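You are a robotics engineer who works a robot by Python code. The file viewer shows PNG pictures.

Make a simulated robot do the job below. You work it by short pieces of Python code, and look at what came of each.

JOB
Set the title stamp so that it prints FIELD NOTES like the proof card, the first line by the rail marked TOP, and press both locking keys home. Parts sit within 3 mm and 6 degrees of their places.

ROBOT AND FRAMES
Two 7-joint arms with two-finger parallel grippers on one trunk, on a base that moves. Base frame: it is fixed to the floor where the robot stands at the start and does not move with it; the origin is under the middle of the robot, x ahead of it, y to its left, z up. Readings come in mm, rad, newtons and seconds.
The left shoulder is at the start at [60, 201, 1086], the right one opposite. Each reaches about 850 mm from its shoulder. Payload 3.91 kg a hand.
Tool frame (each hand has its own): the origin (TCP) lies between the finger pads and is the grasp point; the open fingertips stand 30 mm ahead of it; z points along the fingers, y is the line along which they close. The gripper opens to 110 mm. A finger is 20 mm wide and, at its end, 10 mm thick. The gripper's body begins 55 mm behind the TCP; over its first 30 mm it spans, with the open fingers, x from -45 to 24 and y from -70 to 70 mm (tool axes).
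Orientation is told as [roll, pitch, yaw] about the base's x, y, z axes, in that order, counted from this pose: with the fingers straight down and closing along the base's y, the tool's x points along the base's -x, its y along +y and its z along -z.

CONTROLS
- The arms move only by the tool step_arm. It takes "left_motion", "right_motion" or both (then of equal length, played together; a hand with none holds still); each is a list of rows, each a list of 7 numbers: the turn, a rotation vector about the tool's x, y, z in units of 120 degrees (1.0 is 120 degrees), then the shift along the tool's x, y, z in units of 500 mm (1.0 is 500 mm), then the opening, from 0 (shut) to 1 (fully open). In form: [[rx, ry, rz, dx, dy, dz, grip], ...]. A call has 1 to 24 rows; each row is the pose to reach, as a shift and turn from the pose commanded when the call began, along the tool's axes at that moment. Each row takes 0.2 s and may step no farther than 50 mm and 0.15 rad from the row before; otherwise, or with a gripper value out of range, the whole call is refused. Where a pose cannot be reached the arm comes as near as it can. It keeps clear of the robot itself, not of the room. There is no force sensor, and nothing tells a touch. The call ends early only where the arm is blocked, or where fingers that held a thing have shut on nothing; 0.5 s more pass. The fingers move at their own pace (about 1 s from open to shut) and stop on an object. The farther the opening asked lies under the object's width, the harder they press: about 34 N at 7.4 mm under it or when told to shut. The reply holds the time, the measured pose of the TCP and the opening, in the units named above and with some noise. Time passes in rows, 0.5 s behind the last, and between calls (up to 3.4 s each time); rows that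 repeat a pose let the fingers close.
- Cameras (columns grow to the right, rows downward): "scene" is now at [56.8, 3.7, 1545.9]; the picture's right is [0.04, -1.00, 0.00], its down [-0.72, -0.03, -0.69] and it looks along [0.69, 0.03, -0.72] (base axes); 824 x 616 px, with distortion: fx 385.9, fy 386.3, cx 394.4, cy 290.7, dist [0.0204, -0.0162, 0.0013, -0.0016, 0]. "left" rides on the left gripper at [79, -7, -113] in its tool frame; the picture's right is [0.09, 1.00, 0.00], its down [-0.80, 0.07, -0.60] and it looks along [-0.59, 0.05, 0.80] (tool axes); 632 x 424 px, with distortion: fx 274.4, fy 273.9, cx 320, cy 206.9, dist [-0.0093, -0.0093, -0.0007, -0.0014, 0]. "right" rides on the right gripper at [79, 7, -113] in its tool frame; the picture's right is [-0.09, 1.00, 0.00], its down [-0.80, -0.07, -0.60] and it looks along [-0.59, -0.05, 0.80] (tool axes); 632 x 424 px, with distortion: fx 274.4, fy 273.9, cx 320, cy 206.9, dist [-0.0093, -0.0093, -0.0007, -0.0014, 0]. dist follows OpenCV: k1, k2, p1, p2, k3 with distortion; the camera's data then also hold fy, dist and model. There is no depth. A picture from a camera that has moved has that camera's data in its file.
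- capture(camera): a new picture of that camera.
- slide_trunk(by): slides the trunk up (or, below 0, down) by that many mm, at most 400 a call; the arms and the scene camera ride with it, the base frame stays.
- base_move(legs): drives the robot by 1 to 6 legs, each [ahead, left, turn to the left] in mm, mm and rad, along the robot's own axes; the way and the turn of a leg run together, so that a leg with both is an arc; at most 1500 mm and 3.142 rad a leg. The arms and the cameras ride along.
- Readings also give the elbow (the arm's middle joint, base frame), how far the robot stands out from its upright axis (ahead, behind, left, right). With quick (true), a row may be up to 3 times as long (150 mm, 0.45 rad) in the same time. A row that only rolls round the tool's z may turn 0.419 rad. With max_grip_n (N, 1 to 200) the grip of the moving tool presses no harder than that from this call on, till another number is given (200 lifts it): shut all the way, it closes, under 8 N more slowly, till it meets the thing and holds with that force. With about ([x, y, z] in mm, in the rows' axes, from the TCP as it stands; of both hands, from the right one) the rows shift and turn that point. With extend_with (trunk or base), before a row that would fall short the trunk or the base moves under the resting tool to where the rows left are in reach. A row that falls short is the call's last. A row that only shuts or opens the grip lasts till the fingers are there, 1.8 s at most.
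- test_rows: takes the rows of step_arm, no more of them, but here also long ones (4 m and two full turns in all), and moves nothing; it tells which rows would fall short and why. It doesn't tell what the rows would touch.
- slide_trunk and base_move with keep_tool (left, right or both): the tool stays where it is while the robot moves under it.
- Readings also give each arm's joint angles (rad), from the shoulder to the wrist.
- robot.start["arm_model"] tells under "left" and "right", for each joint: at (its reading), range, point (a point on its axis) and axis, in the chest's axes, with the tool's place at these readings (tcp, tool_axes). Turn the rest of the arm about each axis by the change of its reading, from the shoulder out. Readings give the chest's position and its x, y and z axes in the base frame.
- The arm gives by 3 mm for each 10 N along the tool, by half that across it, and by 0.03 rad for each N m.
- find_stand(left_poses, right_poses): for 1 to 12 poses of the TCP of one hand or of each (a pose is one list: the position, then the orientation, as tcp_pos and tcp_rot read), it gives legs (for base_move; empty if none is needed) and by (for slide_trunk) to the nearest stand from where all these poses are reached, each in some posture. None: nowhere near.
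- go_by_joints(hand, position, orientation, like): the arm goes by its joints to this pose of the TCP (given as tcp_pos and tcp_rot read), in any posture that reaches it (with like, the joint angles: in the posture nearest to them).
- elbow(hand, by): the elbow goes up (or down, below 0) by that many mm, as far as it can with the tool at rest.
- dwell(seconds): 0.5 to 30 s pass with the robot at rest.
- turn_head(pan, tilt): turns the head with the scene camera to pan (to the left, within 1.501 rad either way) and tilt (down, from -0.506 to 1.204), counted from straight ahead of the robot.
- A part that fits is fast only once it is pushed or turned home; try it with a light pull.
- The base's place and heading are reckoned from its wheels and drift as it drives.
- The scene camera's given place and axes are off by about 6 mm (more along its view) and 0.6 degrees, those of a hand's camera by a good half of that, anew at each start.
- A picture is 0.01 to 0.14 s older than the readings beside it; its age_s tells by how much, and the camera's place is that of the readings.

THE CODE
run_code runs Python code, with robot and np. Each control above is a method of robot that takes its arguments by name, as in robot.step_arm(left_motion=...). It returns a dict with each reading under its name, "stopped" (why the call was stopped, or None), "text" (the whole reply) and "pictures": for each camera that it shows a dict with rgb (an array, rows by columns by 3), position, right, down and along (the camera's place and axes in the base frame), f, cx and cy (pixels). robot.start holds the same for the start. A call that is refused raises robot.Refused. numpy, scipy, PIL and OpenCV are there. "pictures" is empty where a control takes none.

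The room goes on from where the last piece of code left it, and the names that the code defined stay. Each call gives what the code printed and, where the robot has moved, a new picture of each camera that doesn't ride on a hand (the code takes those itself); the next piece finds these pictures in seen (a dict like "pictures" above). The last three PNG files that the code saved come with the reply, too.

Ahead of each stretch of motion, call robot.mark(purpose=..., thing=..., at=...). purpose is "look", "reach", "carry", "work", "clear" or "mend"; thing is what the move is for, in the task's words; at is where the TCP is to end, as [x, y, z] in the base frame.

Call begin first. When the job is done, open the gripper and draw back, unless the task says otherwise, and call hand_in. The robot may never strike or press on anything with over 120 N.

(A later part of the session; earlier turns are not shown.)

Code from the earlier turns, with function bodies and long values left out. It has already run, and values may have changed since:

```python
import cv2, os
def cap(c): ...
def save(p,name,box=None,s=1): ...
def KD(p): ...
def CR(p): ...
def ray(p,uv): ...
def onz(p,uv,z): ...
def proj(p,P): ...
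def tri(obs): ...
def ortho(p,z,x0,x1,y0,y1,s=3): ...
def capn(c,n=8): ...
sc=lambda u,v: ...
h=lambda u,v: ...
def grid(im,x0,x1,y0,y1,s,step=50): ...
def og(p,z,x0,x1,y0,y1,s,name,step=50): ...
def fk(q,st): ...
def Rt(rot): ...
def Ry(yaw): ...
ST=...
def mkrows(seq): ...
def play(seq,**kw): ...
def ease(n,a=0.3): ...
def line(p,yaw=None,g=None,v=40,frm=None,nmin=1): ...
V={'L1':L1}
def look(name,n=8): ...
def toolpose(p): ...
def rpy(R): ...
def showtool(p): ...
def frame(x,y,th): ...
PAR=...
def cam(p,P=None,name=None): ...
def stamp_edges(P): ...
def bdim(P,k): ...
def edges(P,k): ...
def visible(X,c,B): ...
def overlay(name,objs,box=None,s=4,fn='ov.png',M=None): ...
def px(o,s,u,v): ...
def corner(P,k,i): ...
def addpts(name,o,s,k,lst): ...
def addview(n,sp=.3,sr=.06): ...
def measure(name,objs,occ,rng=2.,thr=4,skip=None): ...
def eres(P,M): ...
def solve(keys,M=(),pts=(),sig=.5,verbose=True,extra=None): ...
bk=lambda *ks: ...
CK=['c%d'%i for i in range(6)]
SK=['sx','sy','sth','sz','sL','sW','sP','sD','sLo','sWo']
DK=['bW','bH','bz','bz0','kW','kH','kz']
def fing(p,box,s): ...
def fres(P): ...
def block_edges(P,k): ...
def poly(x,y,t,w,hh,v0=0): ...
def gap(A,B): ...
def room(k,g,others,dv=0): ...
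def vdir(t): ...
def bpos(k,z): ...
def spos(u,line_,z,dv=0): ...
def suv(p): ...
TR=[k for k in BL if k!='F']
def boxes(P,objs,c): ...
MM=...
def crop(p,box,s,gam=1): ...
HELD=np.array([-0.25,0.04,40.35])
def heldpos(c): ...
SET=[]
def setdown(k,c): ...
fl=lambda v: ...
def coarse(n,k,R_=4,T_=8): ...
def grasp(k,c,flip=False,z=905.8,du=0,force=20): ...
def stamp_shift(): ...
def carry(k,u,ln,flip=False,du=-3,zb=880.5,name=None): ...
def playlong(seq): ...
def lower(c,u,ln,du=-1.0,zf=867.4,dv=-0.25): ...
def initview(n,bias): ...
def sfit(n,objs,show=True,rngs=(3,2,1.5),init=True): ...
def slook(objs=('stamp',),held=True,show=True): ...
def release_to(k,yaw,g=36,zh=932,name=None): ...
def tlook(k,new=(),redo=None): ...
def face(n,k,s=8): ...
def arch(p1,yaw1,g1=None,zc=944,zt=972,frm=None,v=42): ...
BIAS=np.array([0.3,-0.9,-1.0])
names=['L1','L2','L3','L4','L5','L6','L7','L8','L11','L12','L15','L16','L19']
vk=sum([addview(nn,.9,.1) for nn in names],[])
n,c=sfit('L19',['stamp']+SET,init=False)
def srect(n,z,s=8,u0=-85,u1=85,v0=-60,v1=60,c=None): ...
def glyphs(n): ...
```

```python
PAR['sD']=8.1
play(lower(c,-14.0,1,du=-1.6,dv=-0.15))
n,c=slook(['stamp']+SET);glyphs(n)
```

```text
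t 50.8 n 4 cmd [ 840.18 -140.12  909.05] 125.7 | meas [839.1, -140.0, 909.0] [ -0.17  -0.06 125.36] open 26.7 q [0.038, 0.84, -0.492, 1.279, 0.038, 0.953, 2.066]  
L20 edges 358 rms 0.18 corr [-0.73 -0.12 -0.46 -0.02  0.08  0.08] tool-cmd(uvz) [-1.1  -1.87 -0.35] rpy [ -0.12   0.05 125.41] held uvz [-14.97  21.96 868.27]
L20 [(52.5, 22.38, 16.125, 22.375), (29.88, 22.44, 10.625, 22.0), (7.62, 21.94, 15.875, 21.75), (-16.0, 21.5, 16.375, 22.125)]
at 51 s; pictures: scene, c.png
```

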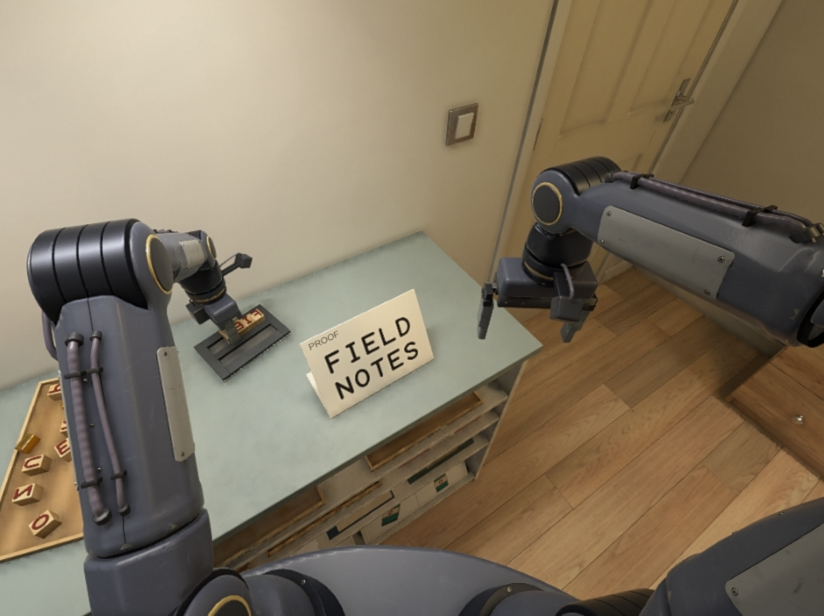

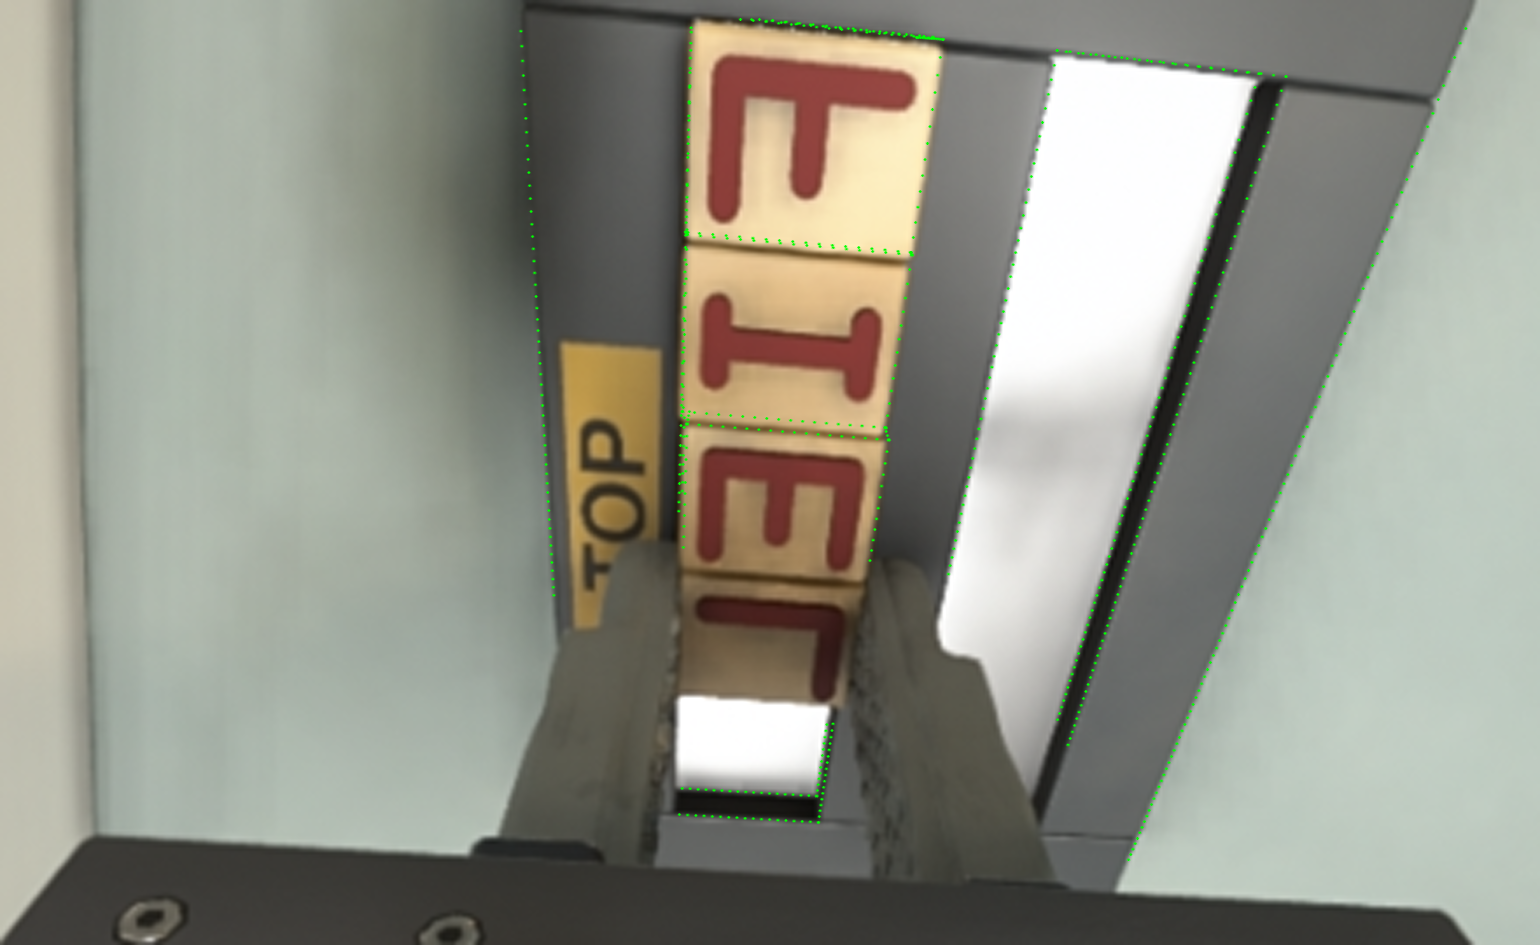

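```python
setdown('L',c)
def setu(k,u,ln):
    q=spos(u,ln,0);PAR[k+'sx'],PAR[k+'sy']=q[:2]
setu('F',52.6,1);setu('I',30.1,1);setu('E2',7.8,1)
print(room('D',36,TR))
release_to('D',PAR['Dt']+90)
n,c=tlook('D')
```

```text
[(35.8, 'T'), (13.5, 'T')]
t 52.1 n 3 cmd [ 840.18 -140.12  944.  ] 125.7 | meas [839.1, -140.8, 944.9] [  0.     0.   125.71] open 36.1 q [0.007, 0.785, -0.508, 1.264, 0.028, 1.03, 2.077]  
t 56.9 n 22 cmd [632.91  54.25 932.  ] -18.8 | meas [631.8, 55.1, 931.5] [ -0.23   0.   -18.74] open 36.1 q [0.731, 0.318, -0.159, 1.812, -0.246, 0.763, -0.791]  
L21 T:24:0.41 N:37:0.30 E1:57:0.47 K1:27:0.26 K2:69:0.44 D:70:0.41 Z:65:0.26 S:67:0.21 corr [-0.23 -0.82  1.15  0.04  0.23 -0.12] tool-cmd [ 0.14  0.34 -0.49] rpy [ -0.27   0.09 -18.8 ]
{'D': array([ 632.55,   54.54, -108.91])} room [(35.7, 'T'), (13.6, 'E1')]
at 57 s; pictures: scene, c.png
```

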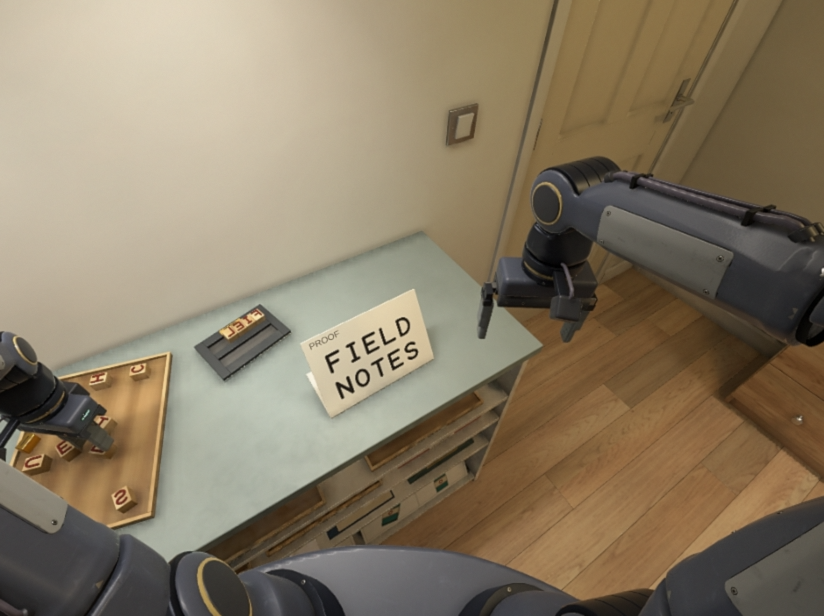

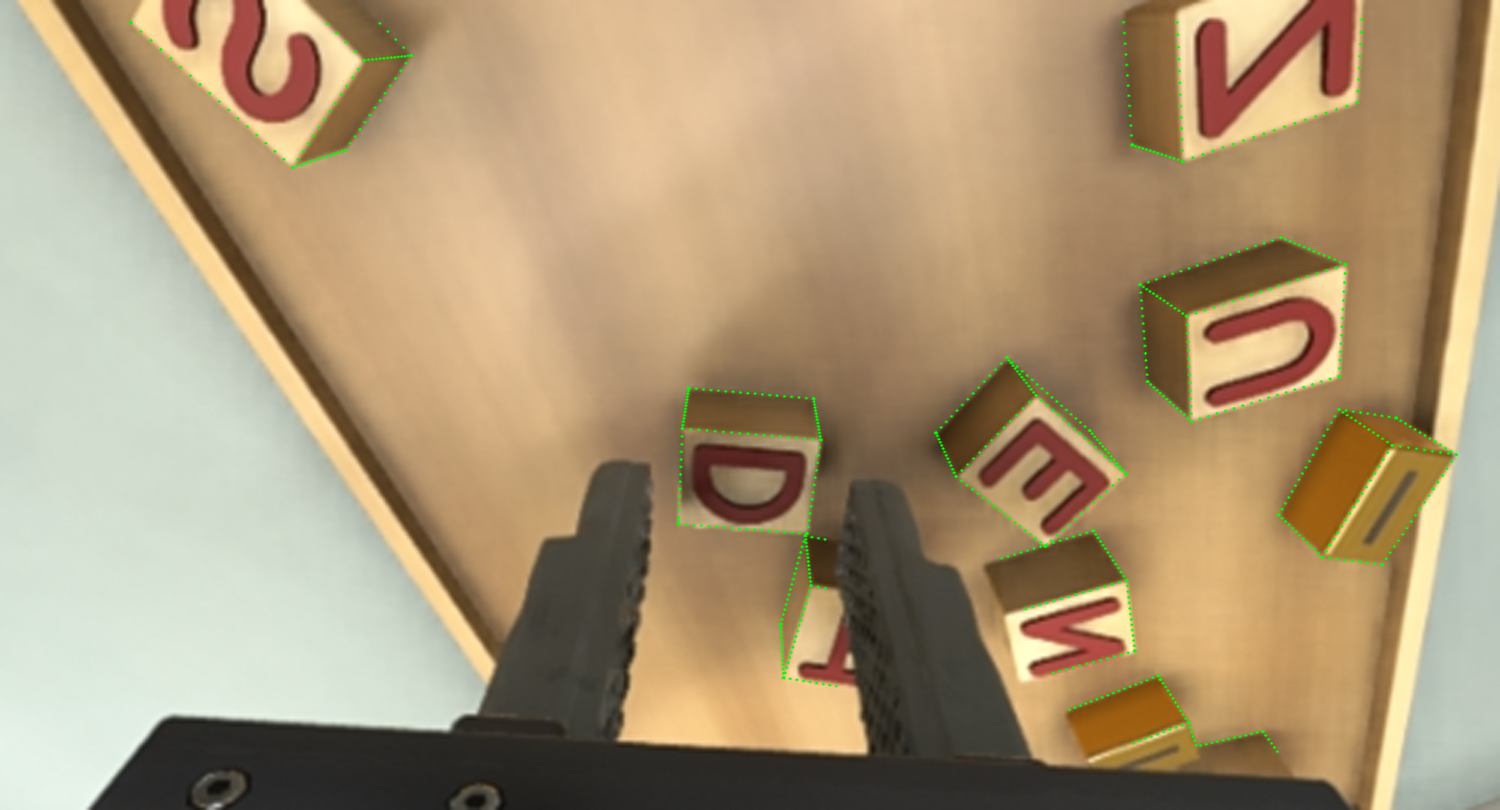

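```python
def carry(k,u,ln,flip=False,du=-3,zb=880.5,name=None):
    assert stamp_shift()<4
    yaw=PAR['sth']+(90 if flip else -90);o,R=frame(PAR['sx'],PAR['sy'],PAR['sth'])
    t=spos(u+du,ln,zb)-Ry(yaw)@HELD-R@BIAS
    robot.mark(purpose='carry',thing=name or 'letter block '+k[0],at=fl(spos(u,ln,867.7)-Ry(yaw)@HELD))
    seq=arch(t,yaw)[:-2];zc=seq[-1][0][2];fr=(.45,.82,1) if len(seq)!=22 else (.62,1)
    playlong(seq+[(np.r_[t[:2],zc+(t[2]-zc)*f],yaw,0) for f in fr])
    return slook(['stamp']+SET)
def playlong(seq):
    if len(seq)>24: m=max(len(seq)-24,2);play(seq[:m]);seq=seq[m:]
    play(seq)
grasp('D',c,flip=True)
BIAS=np.array([-0.2,-1.3,-1.0])
n,c=carry('D',-37.6,1,flip=True,du=-3);glyphs(n)
```

```text
t 58.8 n 4 cmd [632.46  54.3  906.04] -18.91 | meas [632.0, 53.7, 905.6] [  0.11   0.11 -19.08] open 27.1 q [0.742, 0.379, -0.166, 1.822, -0.253, 0.686, -0.789]  
L22 N:50:0.28 E1:65:0.47 K2:80:0.40 D:54:0.38 Z:77:0.33 S:80:0.29 held [ 0.64 -0.13 39.39] rpy [  0.18   0.27 -19.17]
stamp shift [0 0] 0.82
t 64.0 n 24 cmd [ 823.67 -117.21  920.89] 125.72 | meas [821.6, -117.4, 920.4] [  0.17   0.11 125.65] open 27.1 q [0.065, 0.775, -0.496, 1.333, 0.028, 0.951, 2.028]  
L23 edges 376 rms 0.15 corr [-0.55  0.4  -1.51  0.01  0.09 -0.03] tool-cmd(uvz) [-1.16 -0.29 -1.54] rpy [  0.19   0.05 125.66] held uvz [-41.52  23.29 879.96]
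L23 [(29.69, 22.44, 11.0, 22.5), (7.62, 21.88, 16.125, 22.375), (-15.12, 22.19, 15.875, 21.75), (-49.94, 22.25, 17.5, 24.625)]
at 64 s; pictures: scene, c.png
```

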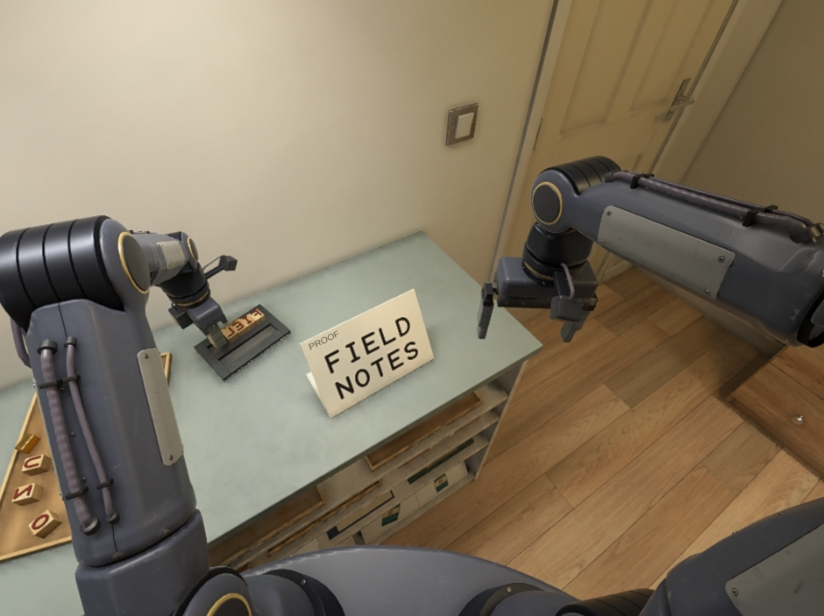

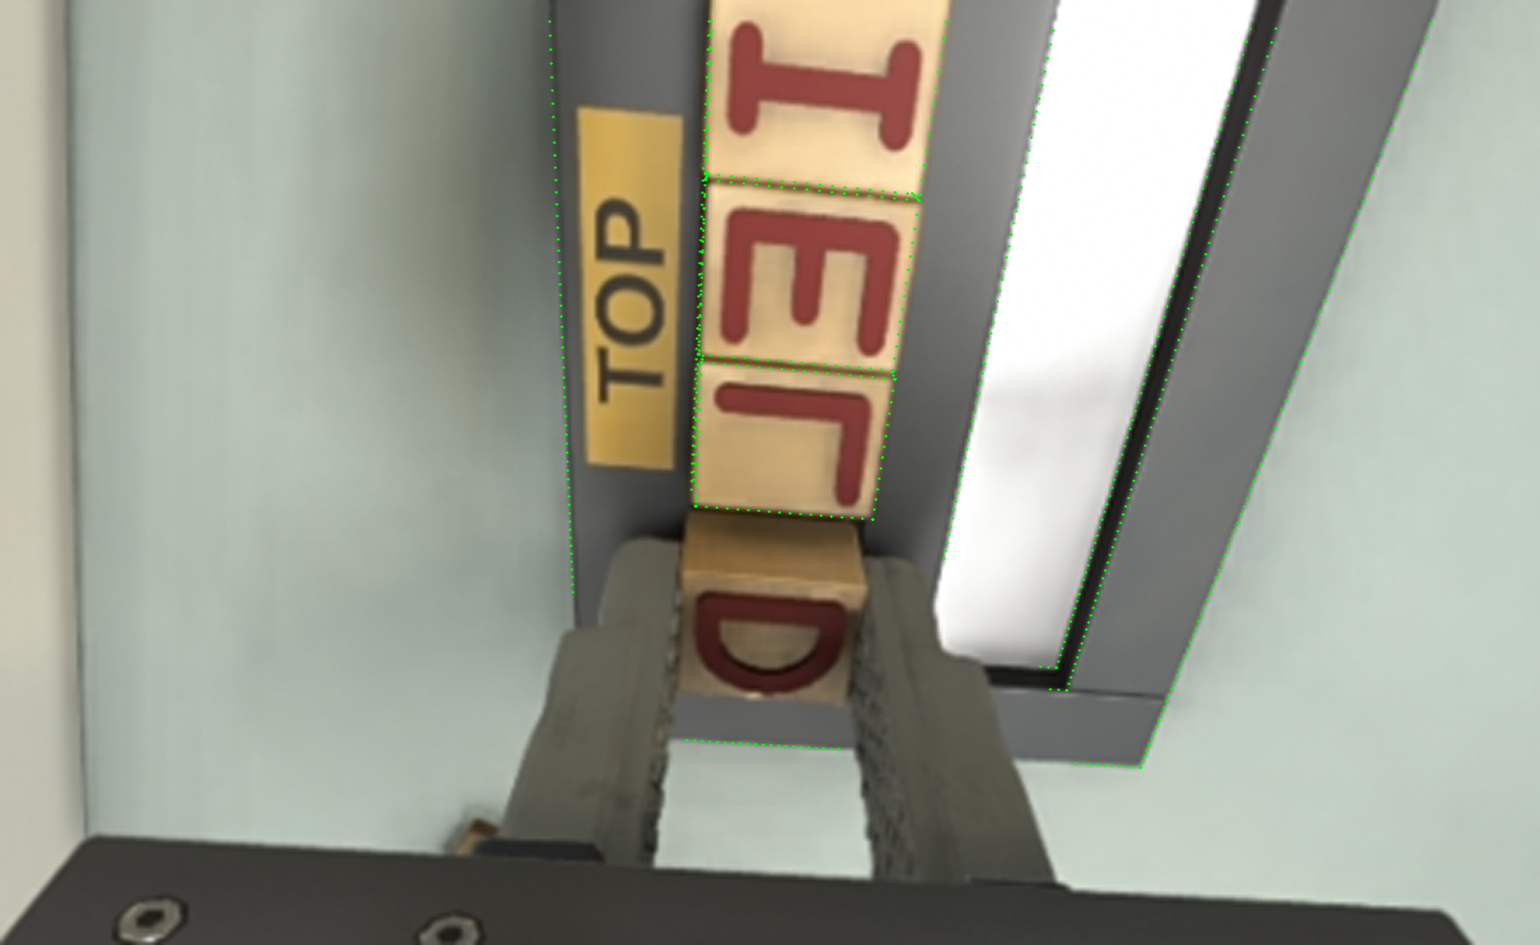

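```python
def lower(c,u,ln,du=-1.0,zf=867.4,dv=-0.15):
    off=ST['p']-heldpos(c);y=ST['yaw'];z0=heldpos(c)[2]
    pts=[(u+du,min(z0,878)),(u+du,874.6),(u+du*.55,870.2),(u,868.4),(u,zf)]
    return [(spos(a,ln,z,dv)+off,y,ST['g']) for a,z in pts]
play(lower(c,-36.0,1,du=-3,dv=0))
n,c=slook(['stamp']+SET);glyphs(n)
```

```text
t 65.4 n 5 cmd [ 826.18 -122.2   908.33] 125.72 | meas [825.5, -122.4, 907.5] [  0.23   0.23 125.54] open 27.1 q [0.066, 0.803, -0.49, 1.33, 0.035, 0.93, 2.033]  
L24 edges 427 rms 0.24 corr [ 0.    1.02  0.71  0.02  0.09 -0.  ] tool-cmd(uvz) [-0.56 -0.67 -0.87] rpy [  0.25   0.06 125.62] held uvz [-35.4   22.   868.07]
L24 [(30.38, 22.44, 10.875, 22.5), (8.5, 22.0, 16.125, 22.625), (-13.62, 22.12, 15.875, 21.625), (-36.44, 21.94, 15.75, 22.75)]
at 65 s; pictures: scene, c.png
```

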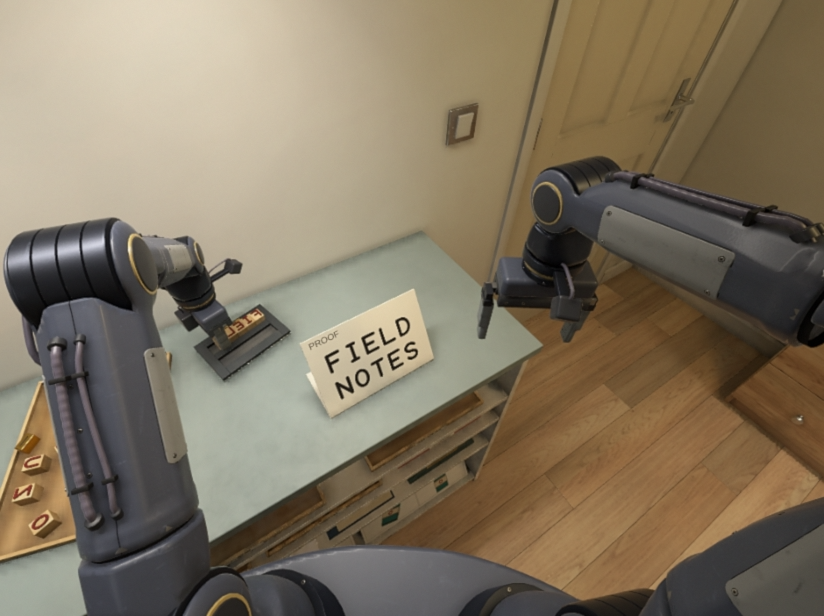

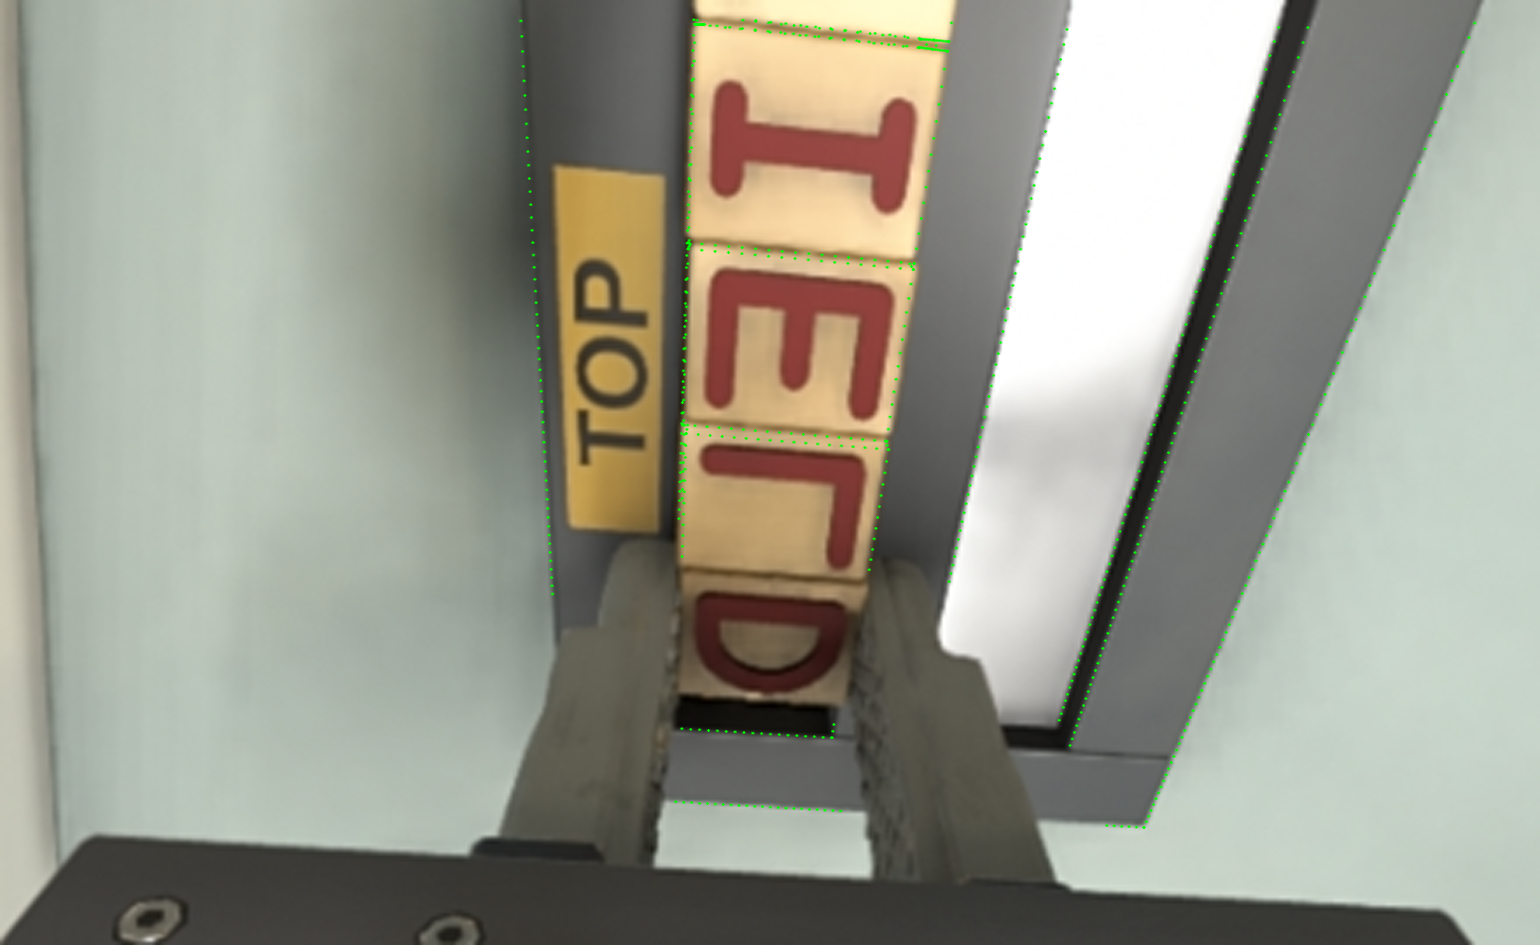

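```python
setdown('D',c)
for k,u in zip(['F','I','E2','L','D'],[52.6,30.6,8.6,-13.4,-35.4]): setu(k,u,1)
release_to('N',PAR['Nt']+90)
n,c=tlook('N')
```

```text
t 66.7 n 3 cmd [ 826.18 -122.2   944.  ] 125.72 | meas [824.5, -123.0, 944.3] [  0.23   0.23 125.54] open 36.1 q [0.031, 0.745, -0.508, 1.312, 0.021, 1.011, 2.044]  
t 69.3 n 11 cmd [688.65 118.96 932.  ] 186.37 | meas [686.8, 118.1, 930.7] [   0.23   -0.23 -173.78] open 36.1 q [0.417, 0.59, -0.742, 1.461, 0.257, 0.929, 2.374]  
L25 T:33:0.37 N:59:0.55 E1:68:0.23 H:32:0.42 C:51:0.27 K1:58:0.69 K2:42:0.68 corr [ 0.99 -0.11  0.79  0.09 -0.03 -0.05] tool-cmd [ 0.08 -0.8  -1.66] rpy [   0.18    0.03 -173.82]
{'N': array([689.31, 119.04,  96.6 ])} room [(24.8, 'E1'), (12.0, 'T')]
at 69 s; pictures: scene, c.png
```

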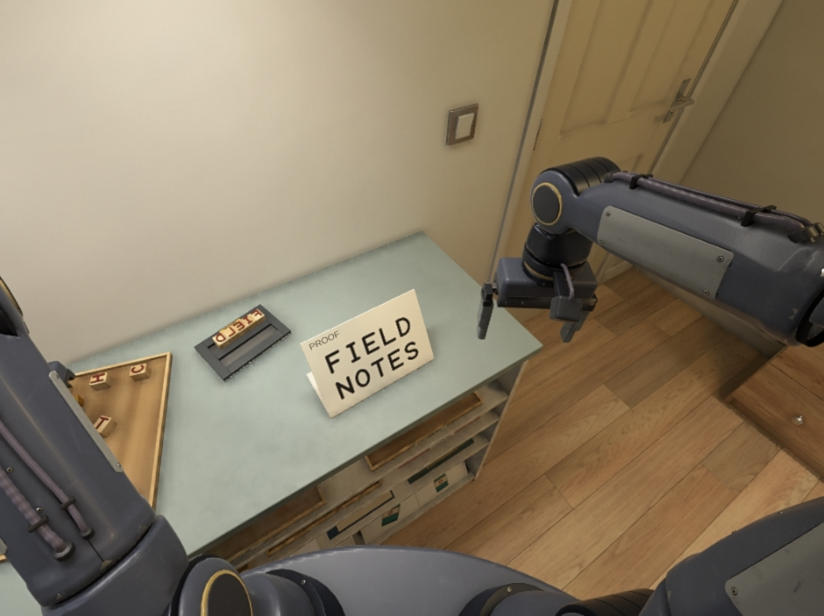

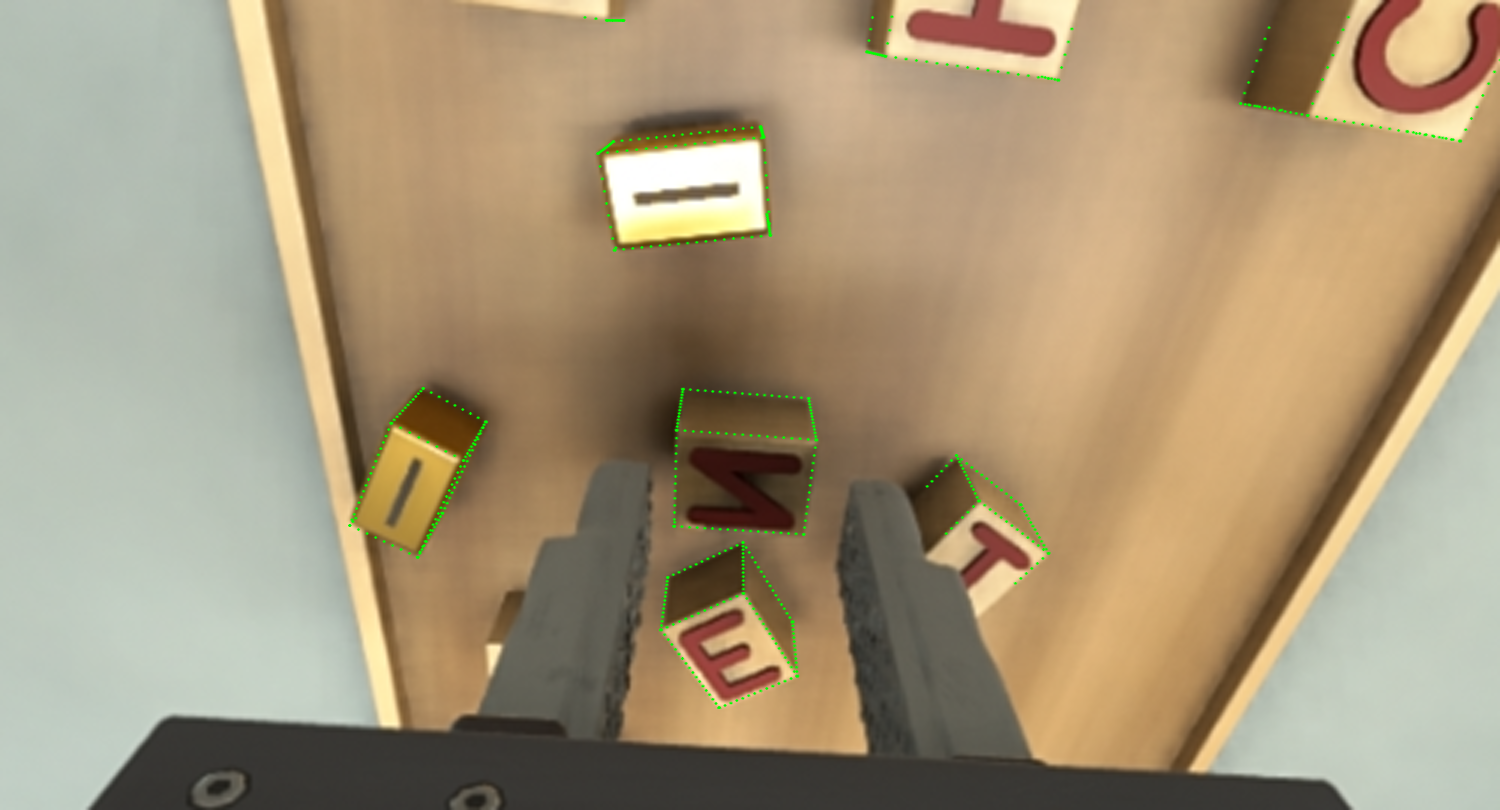

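```python
grasp('N',c,flip=True)
BIAS=np.array([0.0,-1.0,-1.2])
n,c=carry('N',52.4,2,flip=True,du=-1.8);glyphs(n)
```

```text
t 71.1 n 4 cmd [689.25 119.6  906.63] 186.6 | meas [687.9, 119.3, 906.1] [  -0.11   -0.11 -173.38] open 27.5 q [0.445, 0.639, -0.724, 1.468, 0.286, 0.874, 2.363]  
L26 T:39:0.37 N:43:0.60 E1:45:0.28 H:45:0.48 C:68:0.30 K1:59:0.79 K2:45:0.65 held [-0.96 -0.17 39.8 ] rpy [  -0.11   -0.08 -173.28]
stamp shift [0 0] 0.77
t 74.9 n 17 cmd [ 841.1  -218.74  921.5 ] 125.72 | meas [839.4, -220.5, 921.1] [  0.46   0.17 125.88] open 27.5 q [-0.101, 0.867, -0.473, 1.271, 0.023, 0.99, 2.238]  
L27 edges 141 rms 0.31 corr [ 0.5  -1.98 -0.64 -0.04  0.01  0.05] tool-cmd(uvz) [ 1.19 -1.76  0.14] rpy [  0.47   0.01 125.93] held uvz [ 51.8  -23.51 881.85]
L27 [(53.56, 22.75, 15.25, 21.875), (31.25, 23.62, 9.625, 19.875), (9.44, 26.31, 15.25, 13.75), (42.25, -24.44, 18.125, 24.0)]
at 75 s; pictures: scene, c.png
```

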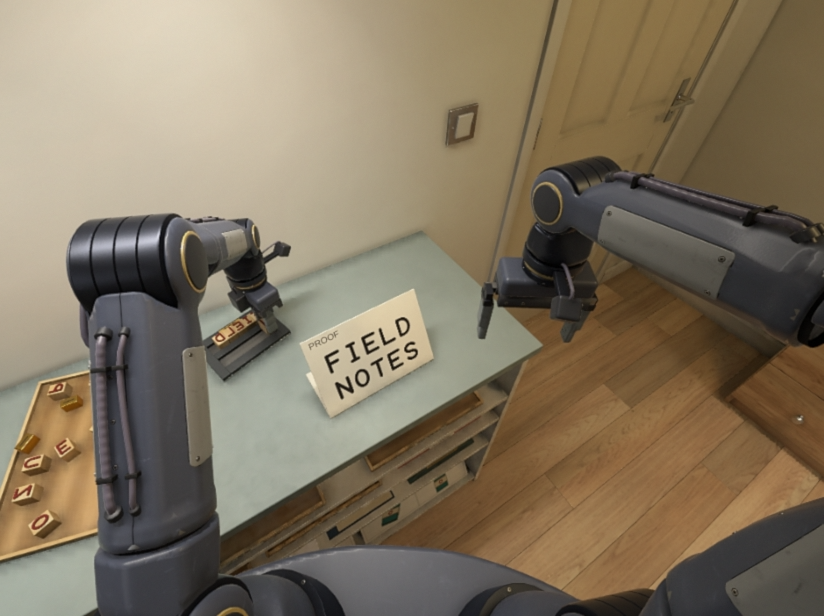

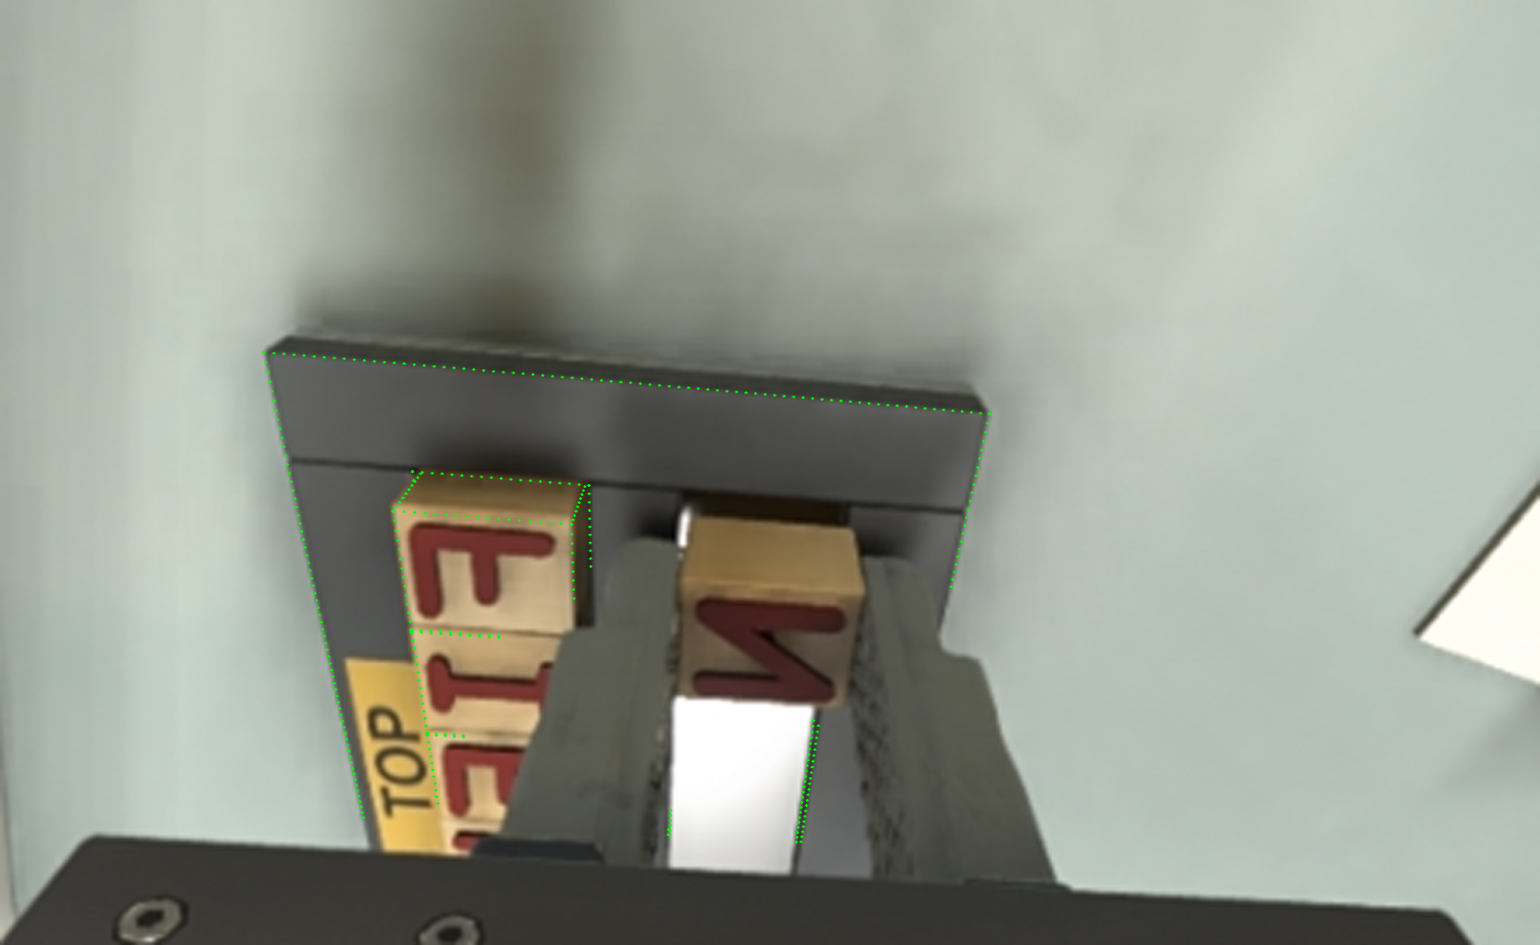

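```python
def lower(c,u,ln,du=-1.0,zf=867.3,dv=-0.1):
    off=ST['p']-heldpos(c);y=ST['yaw'];z0=heldpos(c)[2]
    pts=[(u+du,min(z0,878)),(u+du,874.6),(u+du*.55,870.2)]+([(u,868.4)] if du<-2 else [])+[(u,zf)]
    return [(spos(a,ln,z,dv)+off,y,ST['g']) for a,z in pts]
play(lower(c,52.6,2,du=-1.3))
n,c=slook(['stamp']+SET);glyphs(n)
```

```text
t 76.1 n 4 cmd [ 842.37 -218.81  906.95] 125.72 | meas [840.5, -219.6, 909.0] [  0.52   0.06 125.88] open 27.5 q [-0.086, 0.895, -0.468, 1.265, 0.03, 0.967, 2.231]  
L28 edges 144 rms 0.33 corr [-0.33 -0.56 -0.82 -0.02  0.02  0.02] tool-cmd(uvz) [ 0.14 -1.25  0.18] rpy [  0.52  -0.06 125.95] held uvz [ 51.5  -22.04 867.33]
L28 [(53.38, 22.75, 15.625, 21.625), (31.06, 24.88, 10.0, 18.125), (10.31, 27.25, 13.0, 12.875), (51.0, -21.94, 16.125, 21.75)]
at 76 s; pictures: scene, c.png
```

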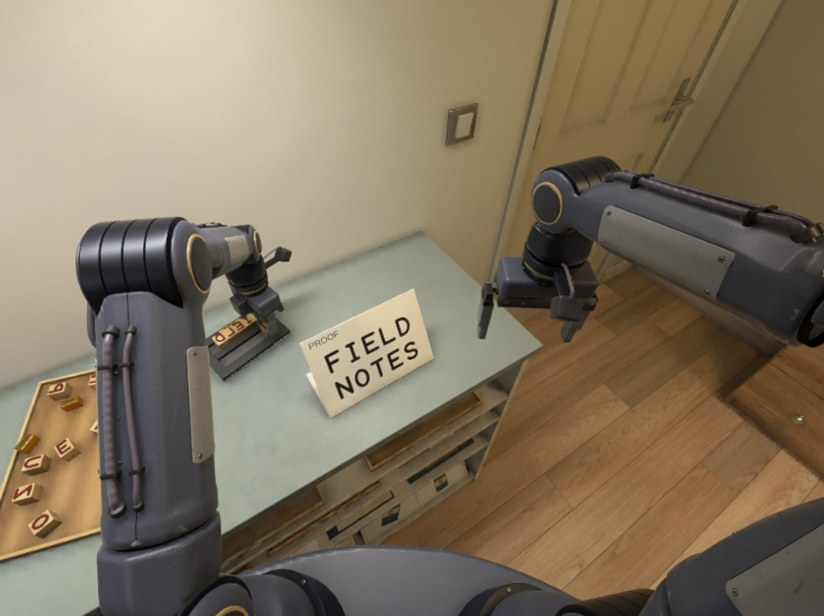

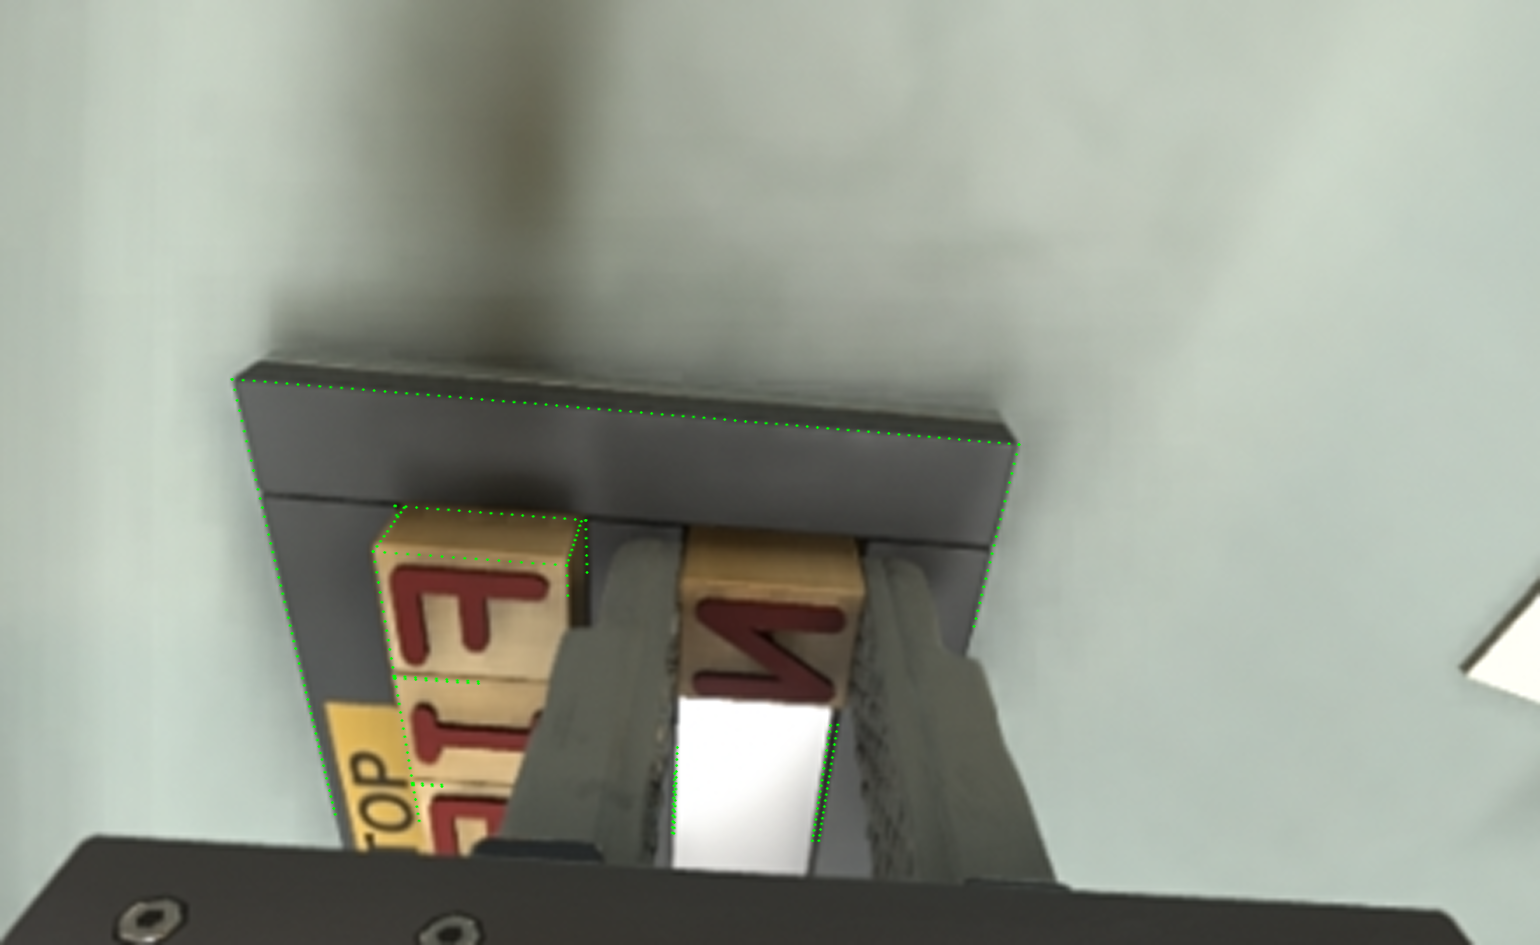

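```python
def release_to(k,yaw,g=36,zh=932,name=None,go=33):
    p=ST['p'];y=ST['yaw']
    robot.mark(purpose='clear',thing='part just set',at=fl(np.r_[p[:2],944]))
    play([(p,y,go)]+[(np.r_[p[:2],z],y,go) for z in (p[2]+12,944)])
    robot.mark(purpose='reach',thing=name or 'letter block '+k[0],at=fl(bpos(k,906)))
    playlong(arch(bpos(k,zh),yaw,g))
setdown('N',c);setu('N',50.8,2)
PAR['Ot']-=180
release_to('O',PAR['Ot']+90,37)
n,c=tlook('O')
```

```text
t 77.4 n 3 cmd [ 842.37 -218.81  944.  ] 125.72 | meas [840.9, -218.3, 944.5] [  0.17  -0.06 125.65] open 33.2 q [-0.117, 0.838, -0.487, 1.25, 0.016, 1.042, 2.234]  
t 81.0 n 17 cmd [529.09 107.57 932.  ] 40.08 | meas [529.2, 107.9, 932.0] [-0.17  0.29 39.94] open 37.1 q [0.719, 0.222, -0.52, 1.934, -0.016, 0.688, -0.246]  
L29 T:22:0.25 Z:40:0.21 O:65:0.37 S:77:0.21 corr [ 1.24 -0.34 -0.12 -0.1   0.1   0.05] tool-cmd [ 1.57  0.79 -0.57] rpy [-0.09  0.31 39.92]
{'O': array([528.98, 107.75, -49.26])} room [(40.8, 'Z'), (47.0, 'Z')]
at 81 s; pictures: scene, c.png
```

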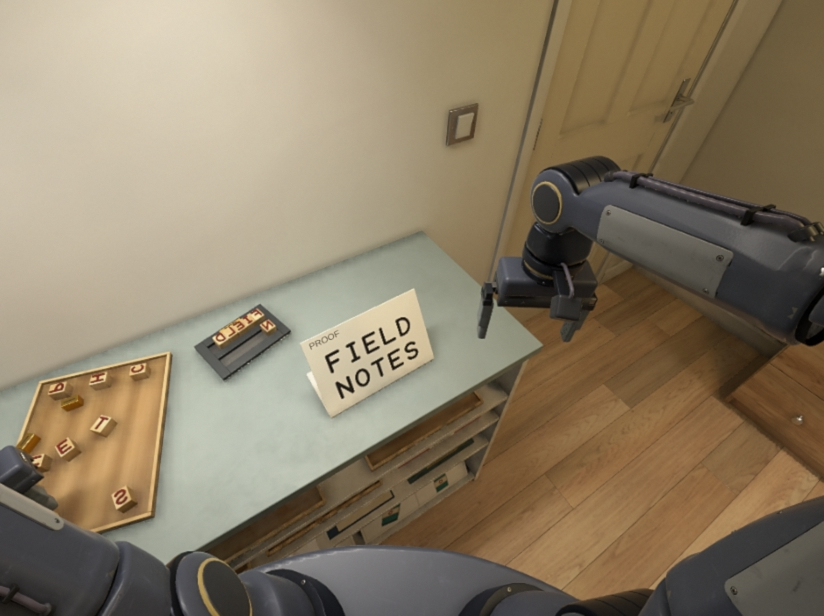

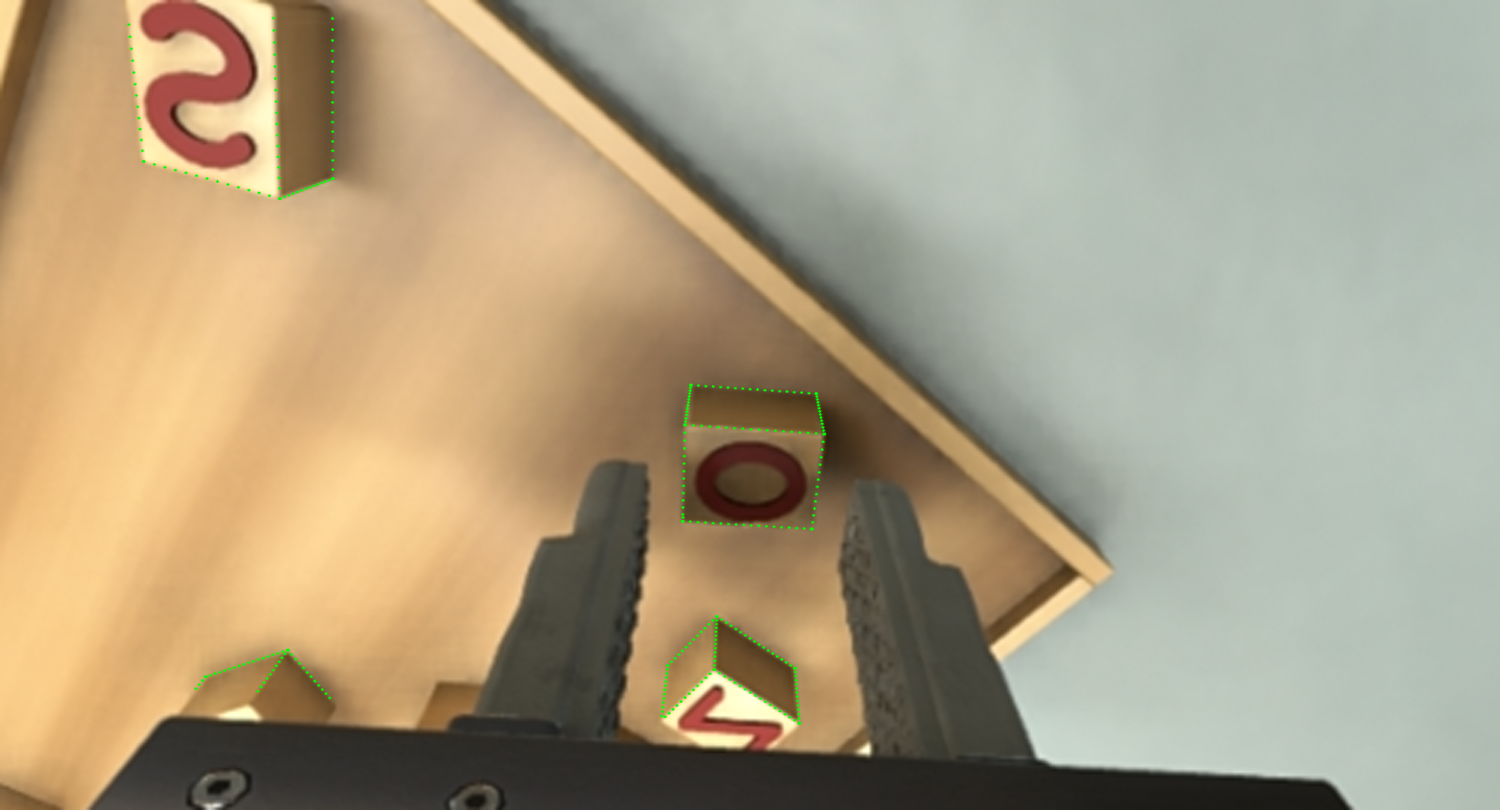

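```python
C_=lambda n:cam(V[n],PAR,n)
P_,e_=tri([(C_('L2'),px((210,0),4,1068,636)),(C_('L17'),px((70,0),3,426,664)),(C_('L1'),px((320,0),5,970,764))]);print(P_,e_)
zr=P_[2]
fr_=onz(C_('L29'),[px((70,0),3,425,0),px((70,0),3,1092,583)],zr);print(fr_)
lf_=onz(C_('L25'),[px((70,0),3,262,0),px((70,0),3,400,725)],zr);print(lf_)
def rimgap(k,g,ln,du=0):
    x,y,t=[PAR[k+s] for s in 'xyt'];x,y=(np.array([x,y,0])+du*vdir(t-90))[:2];e=(ln[1]-ln[0])[:2];nn=np.array([-e[1],e[0]])/np.linalg.norm(e)
    if (np.array([650,80])-ln[0][:2])@nn<0: nn=-nn
    return min(((poly(x,y,t,20.5,11,s*(g/2+5.5))-ln[0][:2])@nn).min() for s in(1,-1))
print(rimgap('O',37,fr_),rimgap('S',36,fr_),rimgap('K2',36,lf_))
```

```text
[827.37 -15.79 871.32] [array([ 0.1, -0.1]), array([-0. ,  0.1]), array([-0.1, -0. ])]
[[510.48  13.52 871.32]
 [495.   194.17 871.32]]
[[753.19 211.36 871.32]
 [590.16 197.37 871.32]]
0.895643255092165 -1.5332627162925605 -5.331084059133103
at 81 s; pictures: none, as the robot has not moved
```

```python
grasp('O',c,flip=True)
BIAS=np.array([0.5,-1.3,-0.6])
n,c=carry('O',28.8,2,flip=True,du=-3);glyphs(n)
```

```text
t 82.9 n 4 cmd [527.88 107.2  906.08] 40.74 | meas [527.3, 107.2, 905.9] [-0.06 -0.23 40.91] open 27.2 q [0.759, 0.286, -0.503, 1.951, 0.04, 0.604, -0.281]  
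L30 Z:16:0.27 O:53:0.55 S:31:0.74 held [ 0.79 -0.2  40.08] rpy [-0.13 -0.2  40.86]
stamp shift [0 0] 0.76
t 87.0 n 19 cmd [ 825.54 -196.6   921.18] 125.72 | meas [825.2, -196.5, 920.2] [ -0.06   0.   125.48] open 27.2 q [-0.082, 0.815, -0.482, 1.356, 0.003, 0.937, 2.199]  
L31 edges 208 rms 0.49 corr [ 0.19 -0.25  0.31 -0.05 -0.02  0.1 ] tool-cmd(uvz) [ 0.55 -0.73 -0.88] rpy [ -0.15  -0.03 125.49] held uvz [ 25.83 -21.75 880.22]
L31 [(53.69, 23.12, 15.5, 21.375), (31.38, 22.81, 10.375, 22.25), (9.56, 22.88, 15.5, 20.625), (51.44, -22.12, 16.5, 21.125), (17.0, -22.44, 18.625, 24.25)]
at 87 s; pictures: scene, c.png
```

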